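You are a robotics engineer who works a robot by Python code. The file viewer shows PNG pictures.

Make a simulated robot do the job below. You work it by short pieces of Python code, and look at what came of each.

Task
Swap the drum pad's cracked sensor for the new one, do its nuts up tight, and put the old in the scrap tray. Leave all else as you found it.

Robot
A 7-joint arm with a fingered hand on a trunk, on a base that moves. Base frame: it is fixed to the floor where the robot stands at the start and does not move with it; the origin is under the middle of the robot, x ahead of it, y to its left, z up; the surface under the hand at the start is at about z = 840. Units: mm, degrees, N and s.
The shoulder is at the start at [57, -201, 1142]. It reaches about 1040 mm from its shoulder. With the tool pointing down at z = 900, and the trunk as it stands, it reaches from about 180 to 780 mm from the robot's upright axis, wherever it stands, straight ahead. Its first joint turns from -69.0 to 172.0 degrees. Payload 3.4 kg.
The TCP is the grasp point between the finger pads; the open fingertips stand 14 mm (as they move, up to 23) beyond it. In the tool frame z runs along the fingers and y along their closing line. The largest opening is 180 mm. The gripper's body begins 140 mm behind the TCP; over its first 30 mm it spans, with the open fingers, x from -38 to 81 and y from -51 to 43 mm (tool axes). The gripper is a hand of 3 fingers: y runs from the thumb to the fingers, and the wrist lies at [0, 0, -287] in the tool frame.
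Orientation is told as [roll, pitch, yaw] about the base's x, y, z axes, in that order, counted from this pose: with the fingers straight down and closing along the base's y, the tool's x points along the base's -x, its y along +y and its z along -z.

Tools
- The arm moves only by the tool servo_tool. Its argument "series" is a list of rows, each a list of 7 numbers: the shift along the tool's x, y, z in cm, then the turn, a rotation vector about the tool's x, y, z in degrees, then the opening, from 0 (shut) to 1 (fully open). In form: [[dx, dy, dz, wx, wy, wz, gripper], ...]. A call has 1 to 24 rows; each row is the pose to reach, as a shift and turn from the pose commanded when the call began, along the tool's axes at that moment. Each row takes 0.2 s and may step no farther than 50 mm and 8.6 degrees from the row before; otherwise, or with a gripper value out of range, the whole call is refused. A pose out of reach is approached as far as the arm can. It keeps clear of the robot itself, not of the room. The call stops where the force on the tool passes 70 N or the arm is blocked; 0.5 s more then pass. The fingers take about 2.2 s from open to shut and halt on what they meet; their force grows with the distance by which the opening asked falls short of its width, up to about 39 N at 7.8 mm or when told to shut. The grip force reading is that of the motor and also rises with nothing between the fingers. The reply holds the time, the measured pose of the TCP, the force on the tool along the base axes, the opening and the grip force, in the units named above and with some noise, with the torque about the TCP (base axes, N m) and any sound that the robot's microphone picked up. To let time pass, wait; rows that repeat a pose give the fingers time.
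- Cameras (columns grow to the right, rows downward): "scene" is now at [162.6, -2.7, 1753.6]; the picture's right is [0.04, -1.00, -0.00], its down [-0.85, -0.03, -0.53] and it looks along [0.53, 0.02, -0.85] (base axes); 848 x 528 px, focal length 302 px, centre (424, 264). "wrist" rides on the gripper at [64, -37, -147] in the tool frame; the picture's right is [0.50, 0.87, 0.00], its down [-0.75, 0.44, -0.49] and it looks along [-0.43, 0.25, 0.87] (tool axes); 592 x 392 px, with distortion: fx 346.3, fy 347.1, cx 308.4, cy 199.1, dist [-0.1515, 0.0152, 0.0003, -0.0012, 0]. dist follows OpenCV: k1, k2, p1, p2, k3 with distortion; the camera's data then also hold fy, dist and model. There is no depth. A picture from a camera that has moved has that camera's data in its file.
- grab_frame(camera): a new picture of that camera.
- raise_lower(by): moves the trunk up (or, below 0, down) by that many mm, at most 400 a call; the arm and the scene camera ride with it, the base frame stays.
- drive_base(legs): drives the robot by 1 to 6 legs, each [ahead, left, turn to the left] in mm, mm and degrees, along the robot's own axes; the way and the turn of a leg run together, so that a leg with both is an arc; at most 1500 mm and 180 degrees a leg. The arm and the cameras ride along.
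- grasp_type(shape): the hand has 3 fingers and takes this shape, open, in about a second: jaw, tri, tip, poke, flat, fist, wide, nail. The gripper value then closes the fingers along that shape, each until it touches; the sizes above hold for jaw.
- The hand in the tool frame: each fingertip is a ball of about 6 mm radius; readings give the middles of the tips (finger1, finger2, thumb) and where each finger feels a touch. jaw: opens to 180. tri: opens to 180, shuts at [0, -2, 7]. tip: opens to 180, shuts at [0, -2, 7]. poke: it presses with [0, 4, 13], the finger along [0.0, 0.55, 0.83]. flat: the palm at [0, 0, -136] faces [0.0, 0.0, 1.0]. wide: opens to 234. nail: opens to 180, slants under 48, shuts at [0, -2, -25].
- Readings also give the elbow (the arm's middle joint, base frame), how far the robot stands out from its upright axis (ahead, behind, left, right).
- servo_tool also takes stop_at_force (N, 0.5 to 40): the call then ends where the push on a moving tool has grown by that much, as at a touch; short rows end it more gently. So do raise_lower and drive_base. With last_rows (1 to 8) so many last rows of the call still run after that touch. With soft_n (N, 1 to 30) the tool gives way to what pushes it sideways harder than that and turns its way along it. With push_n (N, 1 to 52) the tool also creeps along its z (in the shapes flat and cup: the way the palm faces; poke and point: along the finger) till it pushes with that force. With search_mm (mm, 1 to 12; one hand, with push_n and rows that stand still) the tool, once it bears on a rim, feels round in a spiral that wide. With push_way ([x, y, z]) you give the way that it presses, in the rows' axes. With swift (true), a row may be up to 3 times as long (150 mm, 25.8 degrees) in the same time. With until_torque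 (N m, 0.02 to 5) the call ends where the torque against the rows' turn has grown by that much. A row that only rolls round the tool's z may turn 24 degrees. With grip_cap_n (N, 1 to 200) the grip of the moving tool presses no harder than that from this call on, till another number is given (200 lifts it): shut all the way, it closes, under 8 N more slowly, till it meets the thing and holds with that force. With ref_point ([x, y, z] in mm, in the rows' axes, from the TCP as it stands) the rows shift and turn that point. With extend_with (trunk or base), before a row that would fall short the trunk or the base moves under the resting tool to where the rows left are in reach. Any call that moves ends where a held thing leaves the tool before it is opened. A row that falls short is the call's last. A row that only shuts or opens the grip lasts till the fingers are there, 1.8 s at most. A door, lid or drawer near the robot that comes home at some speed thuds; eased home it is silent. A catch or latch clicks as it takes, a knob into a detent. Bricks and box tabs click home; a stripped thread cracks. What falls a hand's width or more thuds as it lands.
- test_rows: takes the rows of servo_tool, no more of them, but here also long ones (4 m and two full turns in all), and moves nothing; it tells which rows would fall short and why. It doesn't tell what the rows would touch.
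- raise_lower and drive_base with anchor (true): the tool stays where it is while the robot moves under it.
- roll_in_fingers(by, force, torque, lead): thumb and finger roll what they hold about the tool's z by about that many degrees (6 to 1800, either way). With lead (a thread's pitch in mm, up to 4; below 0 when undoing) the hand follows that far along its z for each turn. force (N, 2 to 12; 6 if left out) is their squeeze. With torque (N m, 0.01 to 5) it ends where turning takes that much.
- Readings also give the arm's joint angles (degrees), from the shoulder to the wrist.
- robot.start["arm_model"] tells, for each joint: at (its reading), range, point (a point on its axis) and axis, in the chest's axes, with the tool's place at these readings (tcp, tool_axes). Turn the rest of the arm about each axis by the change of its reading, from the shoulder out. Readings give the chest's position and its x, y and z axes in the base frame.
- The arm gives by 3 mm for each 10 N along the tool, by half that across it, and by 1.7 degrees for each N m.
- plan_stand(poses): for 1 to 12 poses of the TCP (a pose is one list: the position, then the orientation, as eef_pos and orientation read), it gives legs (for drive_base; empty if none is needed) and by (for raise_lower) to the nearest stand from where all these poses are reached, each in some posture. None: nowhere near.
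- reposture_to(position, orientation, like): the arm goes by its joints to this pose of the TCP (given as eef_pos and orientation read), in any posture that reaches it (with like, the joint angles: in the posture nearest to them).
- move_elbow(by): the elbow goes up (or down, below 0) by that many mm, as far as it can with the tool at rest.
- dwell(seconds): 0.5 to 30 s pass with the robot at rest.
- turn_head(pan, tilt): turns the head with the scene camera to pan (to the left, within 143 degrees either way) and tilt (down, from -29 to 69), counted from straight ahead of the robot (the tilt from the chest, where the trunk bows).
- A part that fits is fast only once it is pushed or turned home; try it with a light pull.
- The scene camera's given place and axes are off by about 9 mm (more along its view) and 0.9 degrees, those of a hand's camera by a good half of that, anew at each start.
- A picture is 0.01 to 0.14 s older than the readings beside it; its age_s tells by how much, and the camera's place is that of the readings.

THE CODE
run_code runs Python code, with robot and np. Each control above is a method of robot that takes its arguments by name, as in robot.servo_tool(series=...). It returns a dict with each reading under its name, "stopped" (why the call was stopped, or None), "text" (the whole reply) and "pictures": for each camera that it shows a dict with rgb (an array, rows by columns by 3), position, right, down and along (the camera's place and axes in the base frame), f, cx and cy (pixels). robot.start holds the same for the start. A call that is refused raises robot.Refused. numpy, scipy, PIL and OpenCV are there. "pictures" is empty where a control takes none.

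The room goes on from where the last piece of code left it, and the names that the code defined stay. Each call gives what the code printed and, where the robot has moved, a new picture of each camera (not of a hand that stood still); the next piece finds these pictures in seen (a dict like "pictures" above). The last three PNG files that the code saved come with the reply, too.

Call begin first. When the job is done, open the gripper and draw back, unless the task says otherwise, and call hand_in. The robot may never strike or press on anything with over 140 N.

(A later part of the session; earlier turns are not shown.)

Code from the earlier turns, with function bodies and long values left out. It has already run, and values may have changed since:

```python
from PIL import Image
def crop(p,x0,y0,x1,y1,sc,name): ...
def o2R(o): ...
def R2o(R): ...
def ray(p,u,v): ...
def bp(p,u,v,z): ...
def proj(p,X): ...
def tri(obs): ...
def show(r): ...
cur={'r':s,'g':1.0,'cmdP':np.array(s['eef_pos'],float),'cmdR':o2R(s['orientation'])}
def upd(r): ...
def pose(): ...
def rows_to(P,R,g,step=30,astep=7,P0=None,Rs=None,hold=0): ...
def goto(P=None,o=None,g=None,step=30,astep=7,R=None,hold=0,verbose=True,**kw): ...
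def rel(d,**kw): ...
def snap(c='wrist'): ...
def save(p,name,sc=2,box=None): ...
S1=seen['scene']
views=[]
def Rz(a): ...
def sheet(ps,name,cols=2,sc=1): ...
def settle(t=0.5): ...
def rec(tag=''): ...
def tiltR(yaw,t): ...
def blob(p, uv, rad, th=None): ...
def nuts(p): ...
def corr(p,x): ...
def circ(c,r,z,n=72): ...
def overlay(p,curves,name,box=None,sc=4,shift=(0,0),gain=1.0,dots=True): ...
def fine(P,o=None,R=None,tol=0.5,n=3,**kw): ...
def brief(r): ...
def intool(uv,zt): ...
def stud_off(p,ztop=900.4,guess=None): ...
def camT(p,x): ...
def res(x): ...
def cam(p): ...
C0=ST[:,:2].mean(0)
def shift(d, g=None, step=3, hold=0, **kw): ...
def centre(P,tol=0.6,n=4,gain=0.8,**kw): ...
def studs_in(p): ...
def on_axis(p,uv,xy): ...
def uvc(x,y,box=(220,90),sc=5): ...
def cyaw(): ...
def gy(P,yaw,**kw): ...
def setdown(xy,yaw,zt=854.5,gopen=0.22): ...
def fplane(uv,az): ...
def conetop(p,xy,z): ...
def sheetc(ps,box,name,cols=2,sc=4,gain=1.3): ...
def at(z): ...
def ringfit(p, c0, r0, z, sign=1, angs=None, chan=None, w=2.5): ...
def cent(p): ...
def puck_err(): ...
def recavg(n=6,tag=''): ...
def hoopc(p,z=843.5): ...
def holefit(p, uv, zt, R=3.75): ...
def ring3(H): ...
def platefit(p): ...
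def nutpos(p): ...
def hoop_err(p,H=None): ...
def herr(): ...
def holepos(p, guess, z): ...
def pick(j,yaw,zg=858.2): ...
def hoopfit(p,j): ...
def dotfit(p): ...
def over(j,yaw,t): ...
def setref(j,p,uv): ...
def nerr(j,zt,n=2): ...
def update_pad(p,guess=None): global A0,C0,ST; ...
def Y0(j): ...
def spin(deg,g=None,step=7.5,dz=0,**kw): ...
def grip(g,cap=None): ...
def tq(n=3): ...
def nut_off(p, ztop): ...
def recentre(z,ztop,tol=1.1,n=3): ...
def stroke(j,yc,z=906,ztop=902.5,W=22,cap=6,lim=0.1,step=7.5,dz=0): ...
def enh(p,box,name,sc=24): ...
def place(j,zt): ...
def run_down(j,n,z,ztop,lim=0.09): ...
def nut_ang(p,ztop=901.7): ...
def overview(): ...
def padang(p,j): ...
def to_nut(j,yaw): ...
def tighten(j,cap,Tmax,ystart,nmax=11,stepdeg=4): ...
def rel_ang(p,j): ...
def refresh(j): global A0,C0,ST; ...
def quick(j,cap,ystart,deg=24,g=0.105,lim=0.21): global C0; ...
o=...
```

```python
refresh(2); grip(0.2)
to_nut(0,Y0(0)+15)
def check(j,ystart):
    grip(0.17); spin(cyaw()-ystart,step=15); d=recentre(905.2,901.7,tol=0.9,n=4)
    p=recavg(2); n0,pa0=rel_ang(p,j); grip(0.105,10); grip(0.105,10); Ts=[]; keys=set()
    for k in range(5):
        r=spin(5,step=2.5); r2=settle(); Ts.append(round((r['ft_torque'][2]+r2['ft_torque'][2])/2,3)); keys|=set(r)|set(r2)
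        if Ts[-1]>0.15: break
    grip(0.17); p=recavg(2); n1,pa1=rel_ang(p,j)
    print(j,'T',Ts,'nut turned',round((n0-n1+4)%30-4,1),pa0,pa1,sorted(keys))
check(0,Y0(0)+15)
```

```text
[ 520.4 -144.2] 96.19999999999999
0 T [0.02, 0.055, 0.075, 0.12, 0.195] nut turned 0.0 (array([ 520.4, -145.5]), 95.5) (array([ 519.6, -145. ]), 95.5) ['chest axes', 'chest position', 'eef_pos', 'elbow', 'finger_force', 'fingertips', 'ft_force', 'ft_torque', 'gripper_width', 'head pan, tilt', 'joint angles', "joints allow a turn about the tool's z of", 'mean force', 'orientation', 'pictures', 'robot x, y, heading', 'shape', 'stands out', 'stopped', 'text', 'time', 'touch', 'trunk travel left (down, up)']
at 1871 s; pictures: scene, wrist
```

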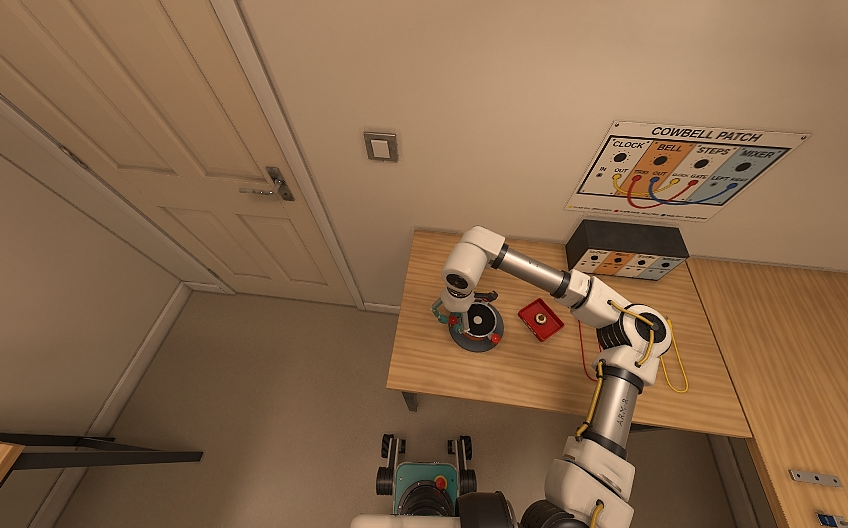

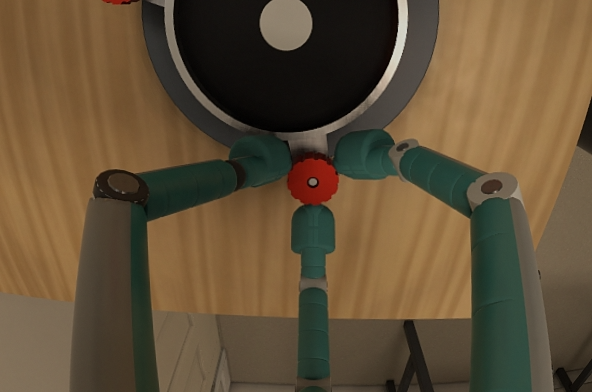

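```python
refresh(0); grip(0.2)
to_nut(1,Y0(1)+15); check(1,Y0(1)+15)
refresh(1); grip(0.2)
shift([0,0,35],step=6); settle()
p=overview()
gy([C0[0],C0[1],930],A0+30,g=0.72)
r=shift(np.r_[C0,894.5]-pose()[0],step=3,stop_at_force=2.5); p=rec(); brief(cur['r']); print(dotfit(p))
```

```text
[ 519.6 -145. ] 95.5
1 T [0.035, 0.025, 0.105, 0.12, 0.17] nut turned 0.5 (array([ 521.1, -143.4]), -143.7) (array([ 521.5, -144.3]), -143.7) ['chest axes', 'chest position', 'eef_pos', 'elbow', 'finger_force', 'fingertips', 'ft_force', 'ft_torque', 'gripper_width', 'head pan, tilt', 'joint angles', "joints allow a turn about the tool's z of", 'mean force', 'orientation', 'pictures', 'robot x, y, heading', 'shape', 'stands out', 'stopped', 'text', 'time', 'touch', 'trunk travel left (down, up)']
[ 521.5 -144.3] 96.30000000000001
[[ 512.47  -69.33  901.  ]
 [ 459.22 -188.43  901.  ]
 [ 589.34 -174.12  901.  ]] [ 520.34 -143.96] [75.04 75.59 75.3 ] 96.14832685644659
[[ 512.29  -69.19  901.  ]
 [ 459.62 -188.32  901.  ]
 [ 589.12 -174.37  901.  ]]
time 1916.9; eef_pos [520.8, -144.6, 895.5]; orientation [0.2, -0.1, 125.6]; ft_force [0.7, -0.1, -0.2]; mean force [-0.43, -0.22, 0.16]; ft_torque [-0.04, 0.01, -0.01]; gripper_width 129.6; finger_force 0.1; fingertips [[62.3, 34.8, 8.0], [-61.9, 35.4, 7.1], [0.0, -71.1, 6.5]]; 
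(array([ 519.35, -143.16,   12.3 ]), 45, np.float64(0.05681619267290117))
at 1917 s; pictures: scene, wrist
```

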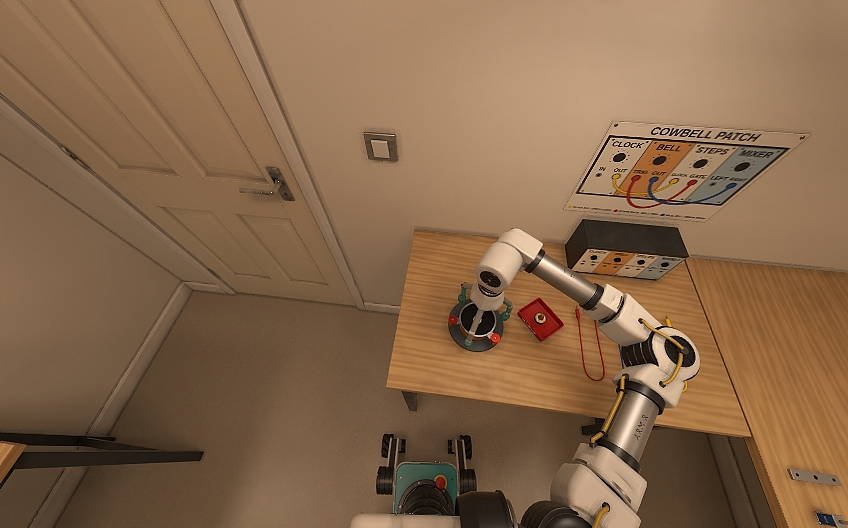

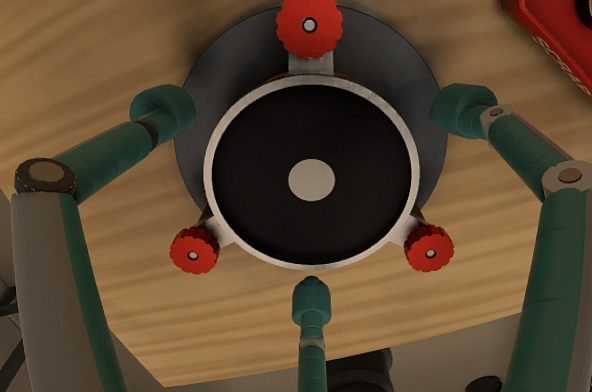

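```python
grip(0.5,7); grip(0.5,11); brief(settle())
P0=pose()[0]
r=goto(P0+[8.3,2.3,0],[0,0,cyaw()-9.5],step=0.8,astep=0.8,stop_at_force=10); brief(settle())
grip(0.72); shift([0,0,45],step=6); settle()
C0=np.array([528.,-141.5]); ST=np.array([[*(C0+75.2*np.array([np.cos(np.radians(87.5+120*k)),np.sin(np.radians(87.5+120*k))])),901] for k in range(3)])
p=overview()
gy([530,-160,985],60,g=1.0)
v7=views[7]; r=goto(v7['P'],R=v7['R']); pF=recavg(4)
sheetc([v7,pF],(190,30,440,230),'a.png',2,3.2,gain=1.3)
```

```text
time 1919.5; eef_pos [521.3, -144.7, 897.6]; orientation [0.2, 0.0, 125.6]; ft_force [1.1, 1.4, 8.7]; mean force [0.85, 1.47, 6.96]; ft_torque [0.0, 0.02, -0.02]; gripper_width 94.7; finger_force 10.7; fingertips [[47.3, 26.7, 7.4], [-48.2, 27.8, 6.9], [0.3, -54.0, 7.5]]; 
{'stopped': None, 'time': 1922.3, 'eef_pos': [526.7, -143.2, 896.4], 'orientation': [0.1, 0.1, 117.6], 'ft_force': [-7.3, 4.7, 8.3], 'ft_torque': [0.06, 0.28, 0.54], 'gripper_width': 92.9, 'finger_force': 11.3}
time 1922.8; eef_pos [526.9, -143.0, 896.6]; orientation [0.1, 0.1, 117.5]; ft_force [-7.3, 5.1, 10.2]; mean force [-6.2, 2.64, 6.79]; ft_torque [0.18, 0.41, 0.68]; gripper_width 92.9; finger_force 11.1; fingertips [[49.5, 27.1, 6.9], [-45.6, 33.0, 7.6], [0.3, -49.3, 7.0]]; touch [[48.7, 25.5, 7.0], [-45.0, 32.0, 7.2], [-0.3, -47.5, 7.1]]; 
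[[ 518.64  -71.52  901.  ]
 [ 458.57 -187.06  901.  ]
 [ 589.12 -180.36  901.  ]] [ 522.11 -146.31] [74.87 75.48 75.16] 92.79918475319027
[[ 518.43  -71.2   901.  ]
 [ 458.9  -187.05  901.  ]
 [ 588.99 -180.69  901.  ]]
{'stopped': None, 'time': 1934.2, 'eef_pos': [533.2, -236.0, 961.4], 'orientation': [19.1, -29.7, 55.0], 'ft_force': [0.4, -0.5, 0.6], 'ft_torque': [-0.01, -0.01, -0.01], 'gripper_width': 179.7, 'finger_force': 0.1}
at 1935 s; pictures: scene, wrist, a.png
```

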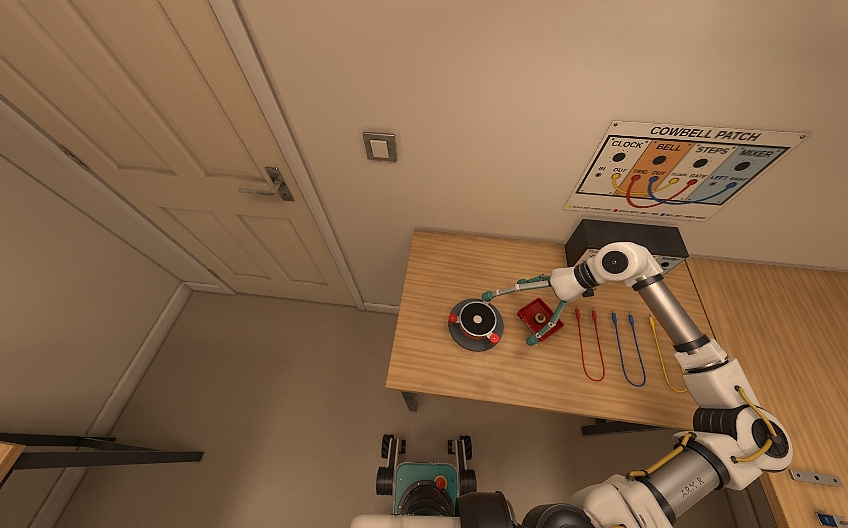

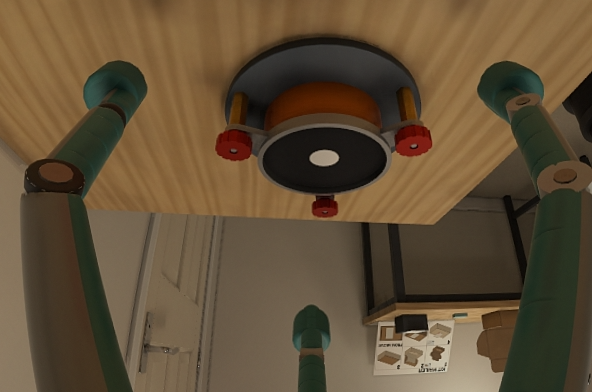

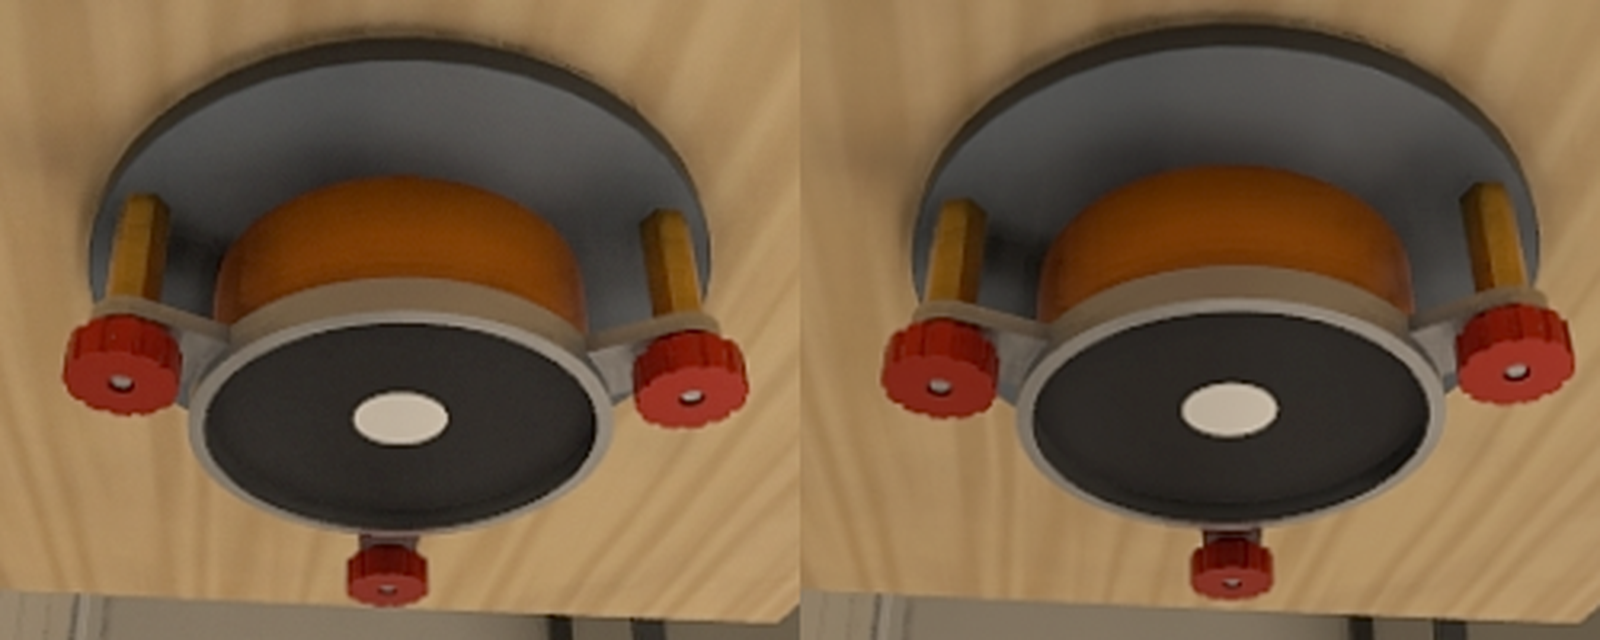

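```python
r=goto([500,-235,1030],[0,0,60],g=1.0); settle()
gy([480,-250,1030],30)
pw=rec()
gy([470,0,1060],0)
Sf=snap('scene'); save(pw,'b.png',2)
ims=[np.array(Image.fromarray(q['rgb'][200:420,380:720]).resize((850,550),Image.LANCZOS)) for q in (S1,Sf)]
Image.fromarray(np.hstack(ims)).save('a.png'); brief(cur['r'])
```

```text
{'stopped': None, 'time': 1936.4, 'eef_pos': [498.8, -234.3, 1027.8], 'orientation': [0.2, 0.0, 60.2], 'ft_force': [-0.3, -0.7, 0.1], 'ft_torque': [0.0, 0.02, 0.01], 'gripper_width': 179.7, 'finger_force': 0.0}
time 1942.6; eef_pos [469.9, -0.7, 1059.3]; orientation [0.3, 0.0, 0.0]; ft_force [0.3, 0.2, -0.2]; mean force [0.22, -0.14, -0.15]; ft_torque [0.01, 0.03, -0.02]; gripper_width 179.7; finger_force 0.0; fingertips [[83.3, 47.9, 7.4], [-84.4, 47.9, 8.6], [-0.5, -97.6, 7.2]];
at 1943 s; pictures: scene, wrist, b.png, a.png
```

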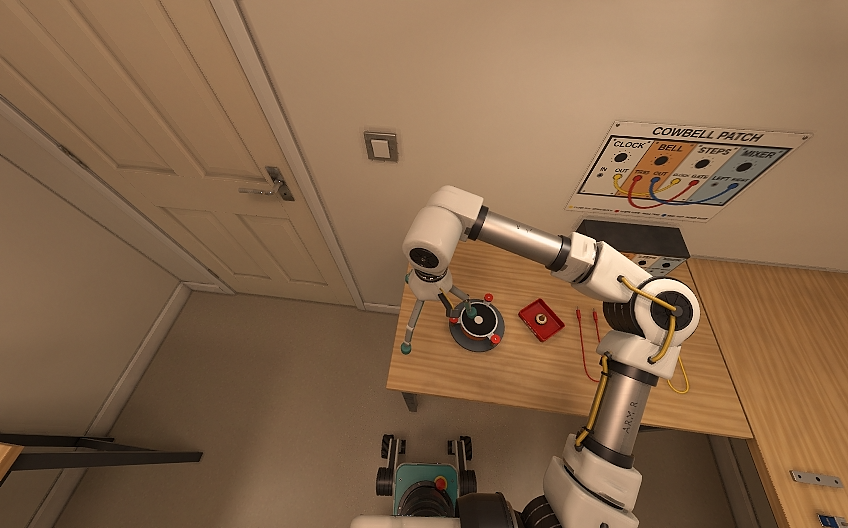

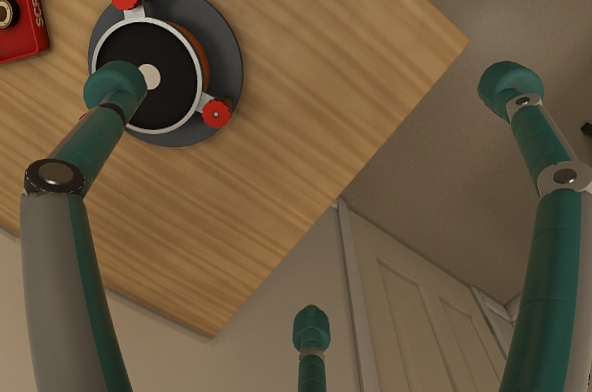

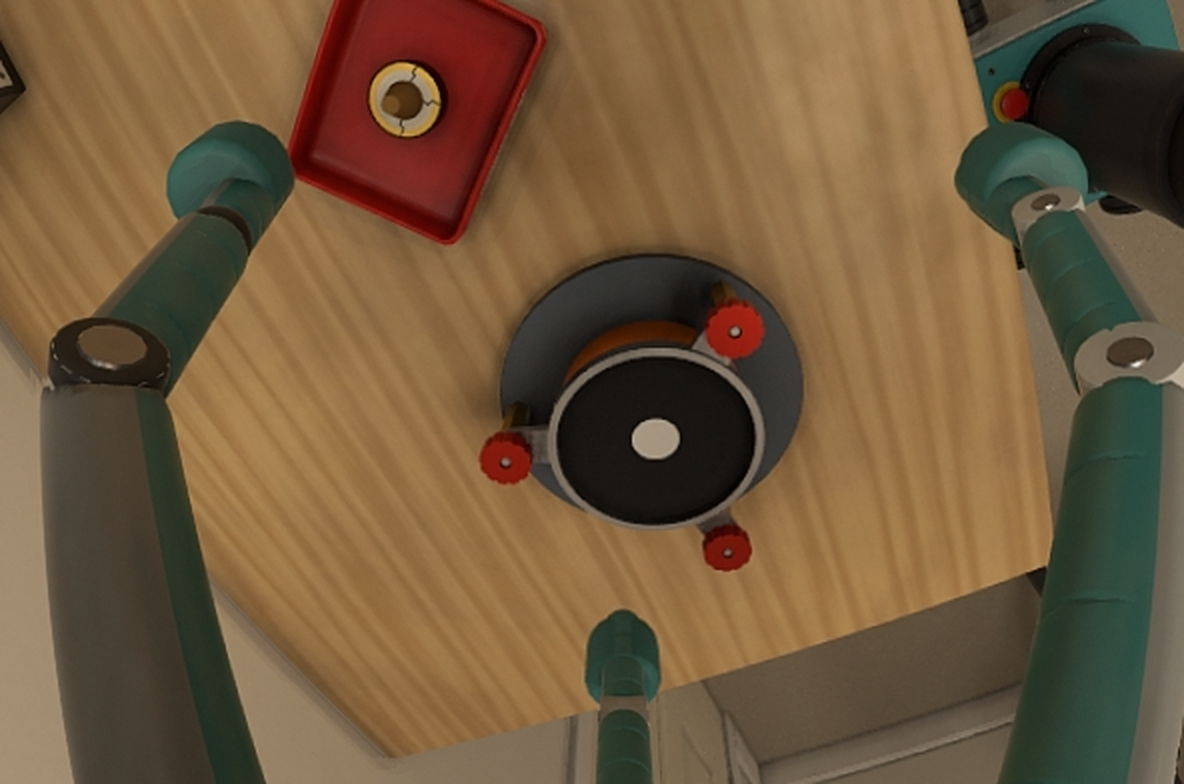

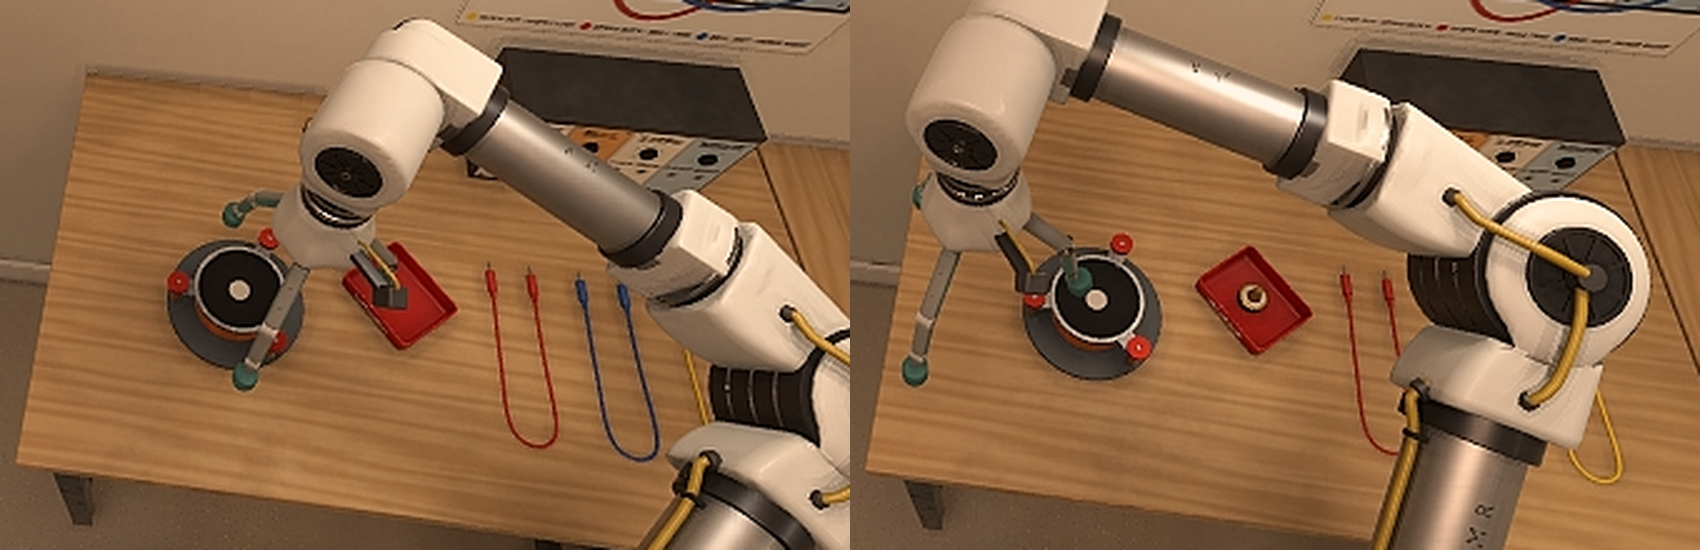

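Request:
hand_in()

```text
Handed in.
```

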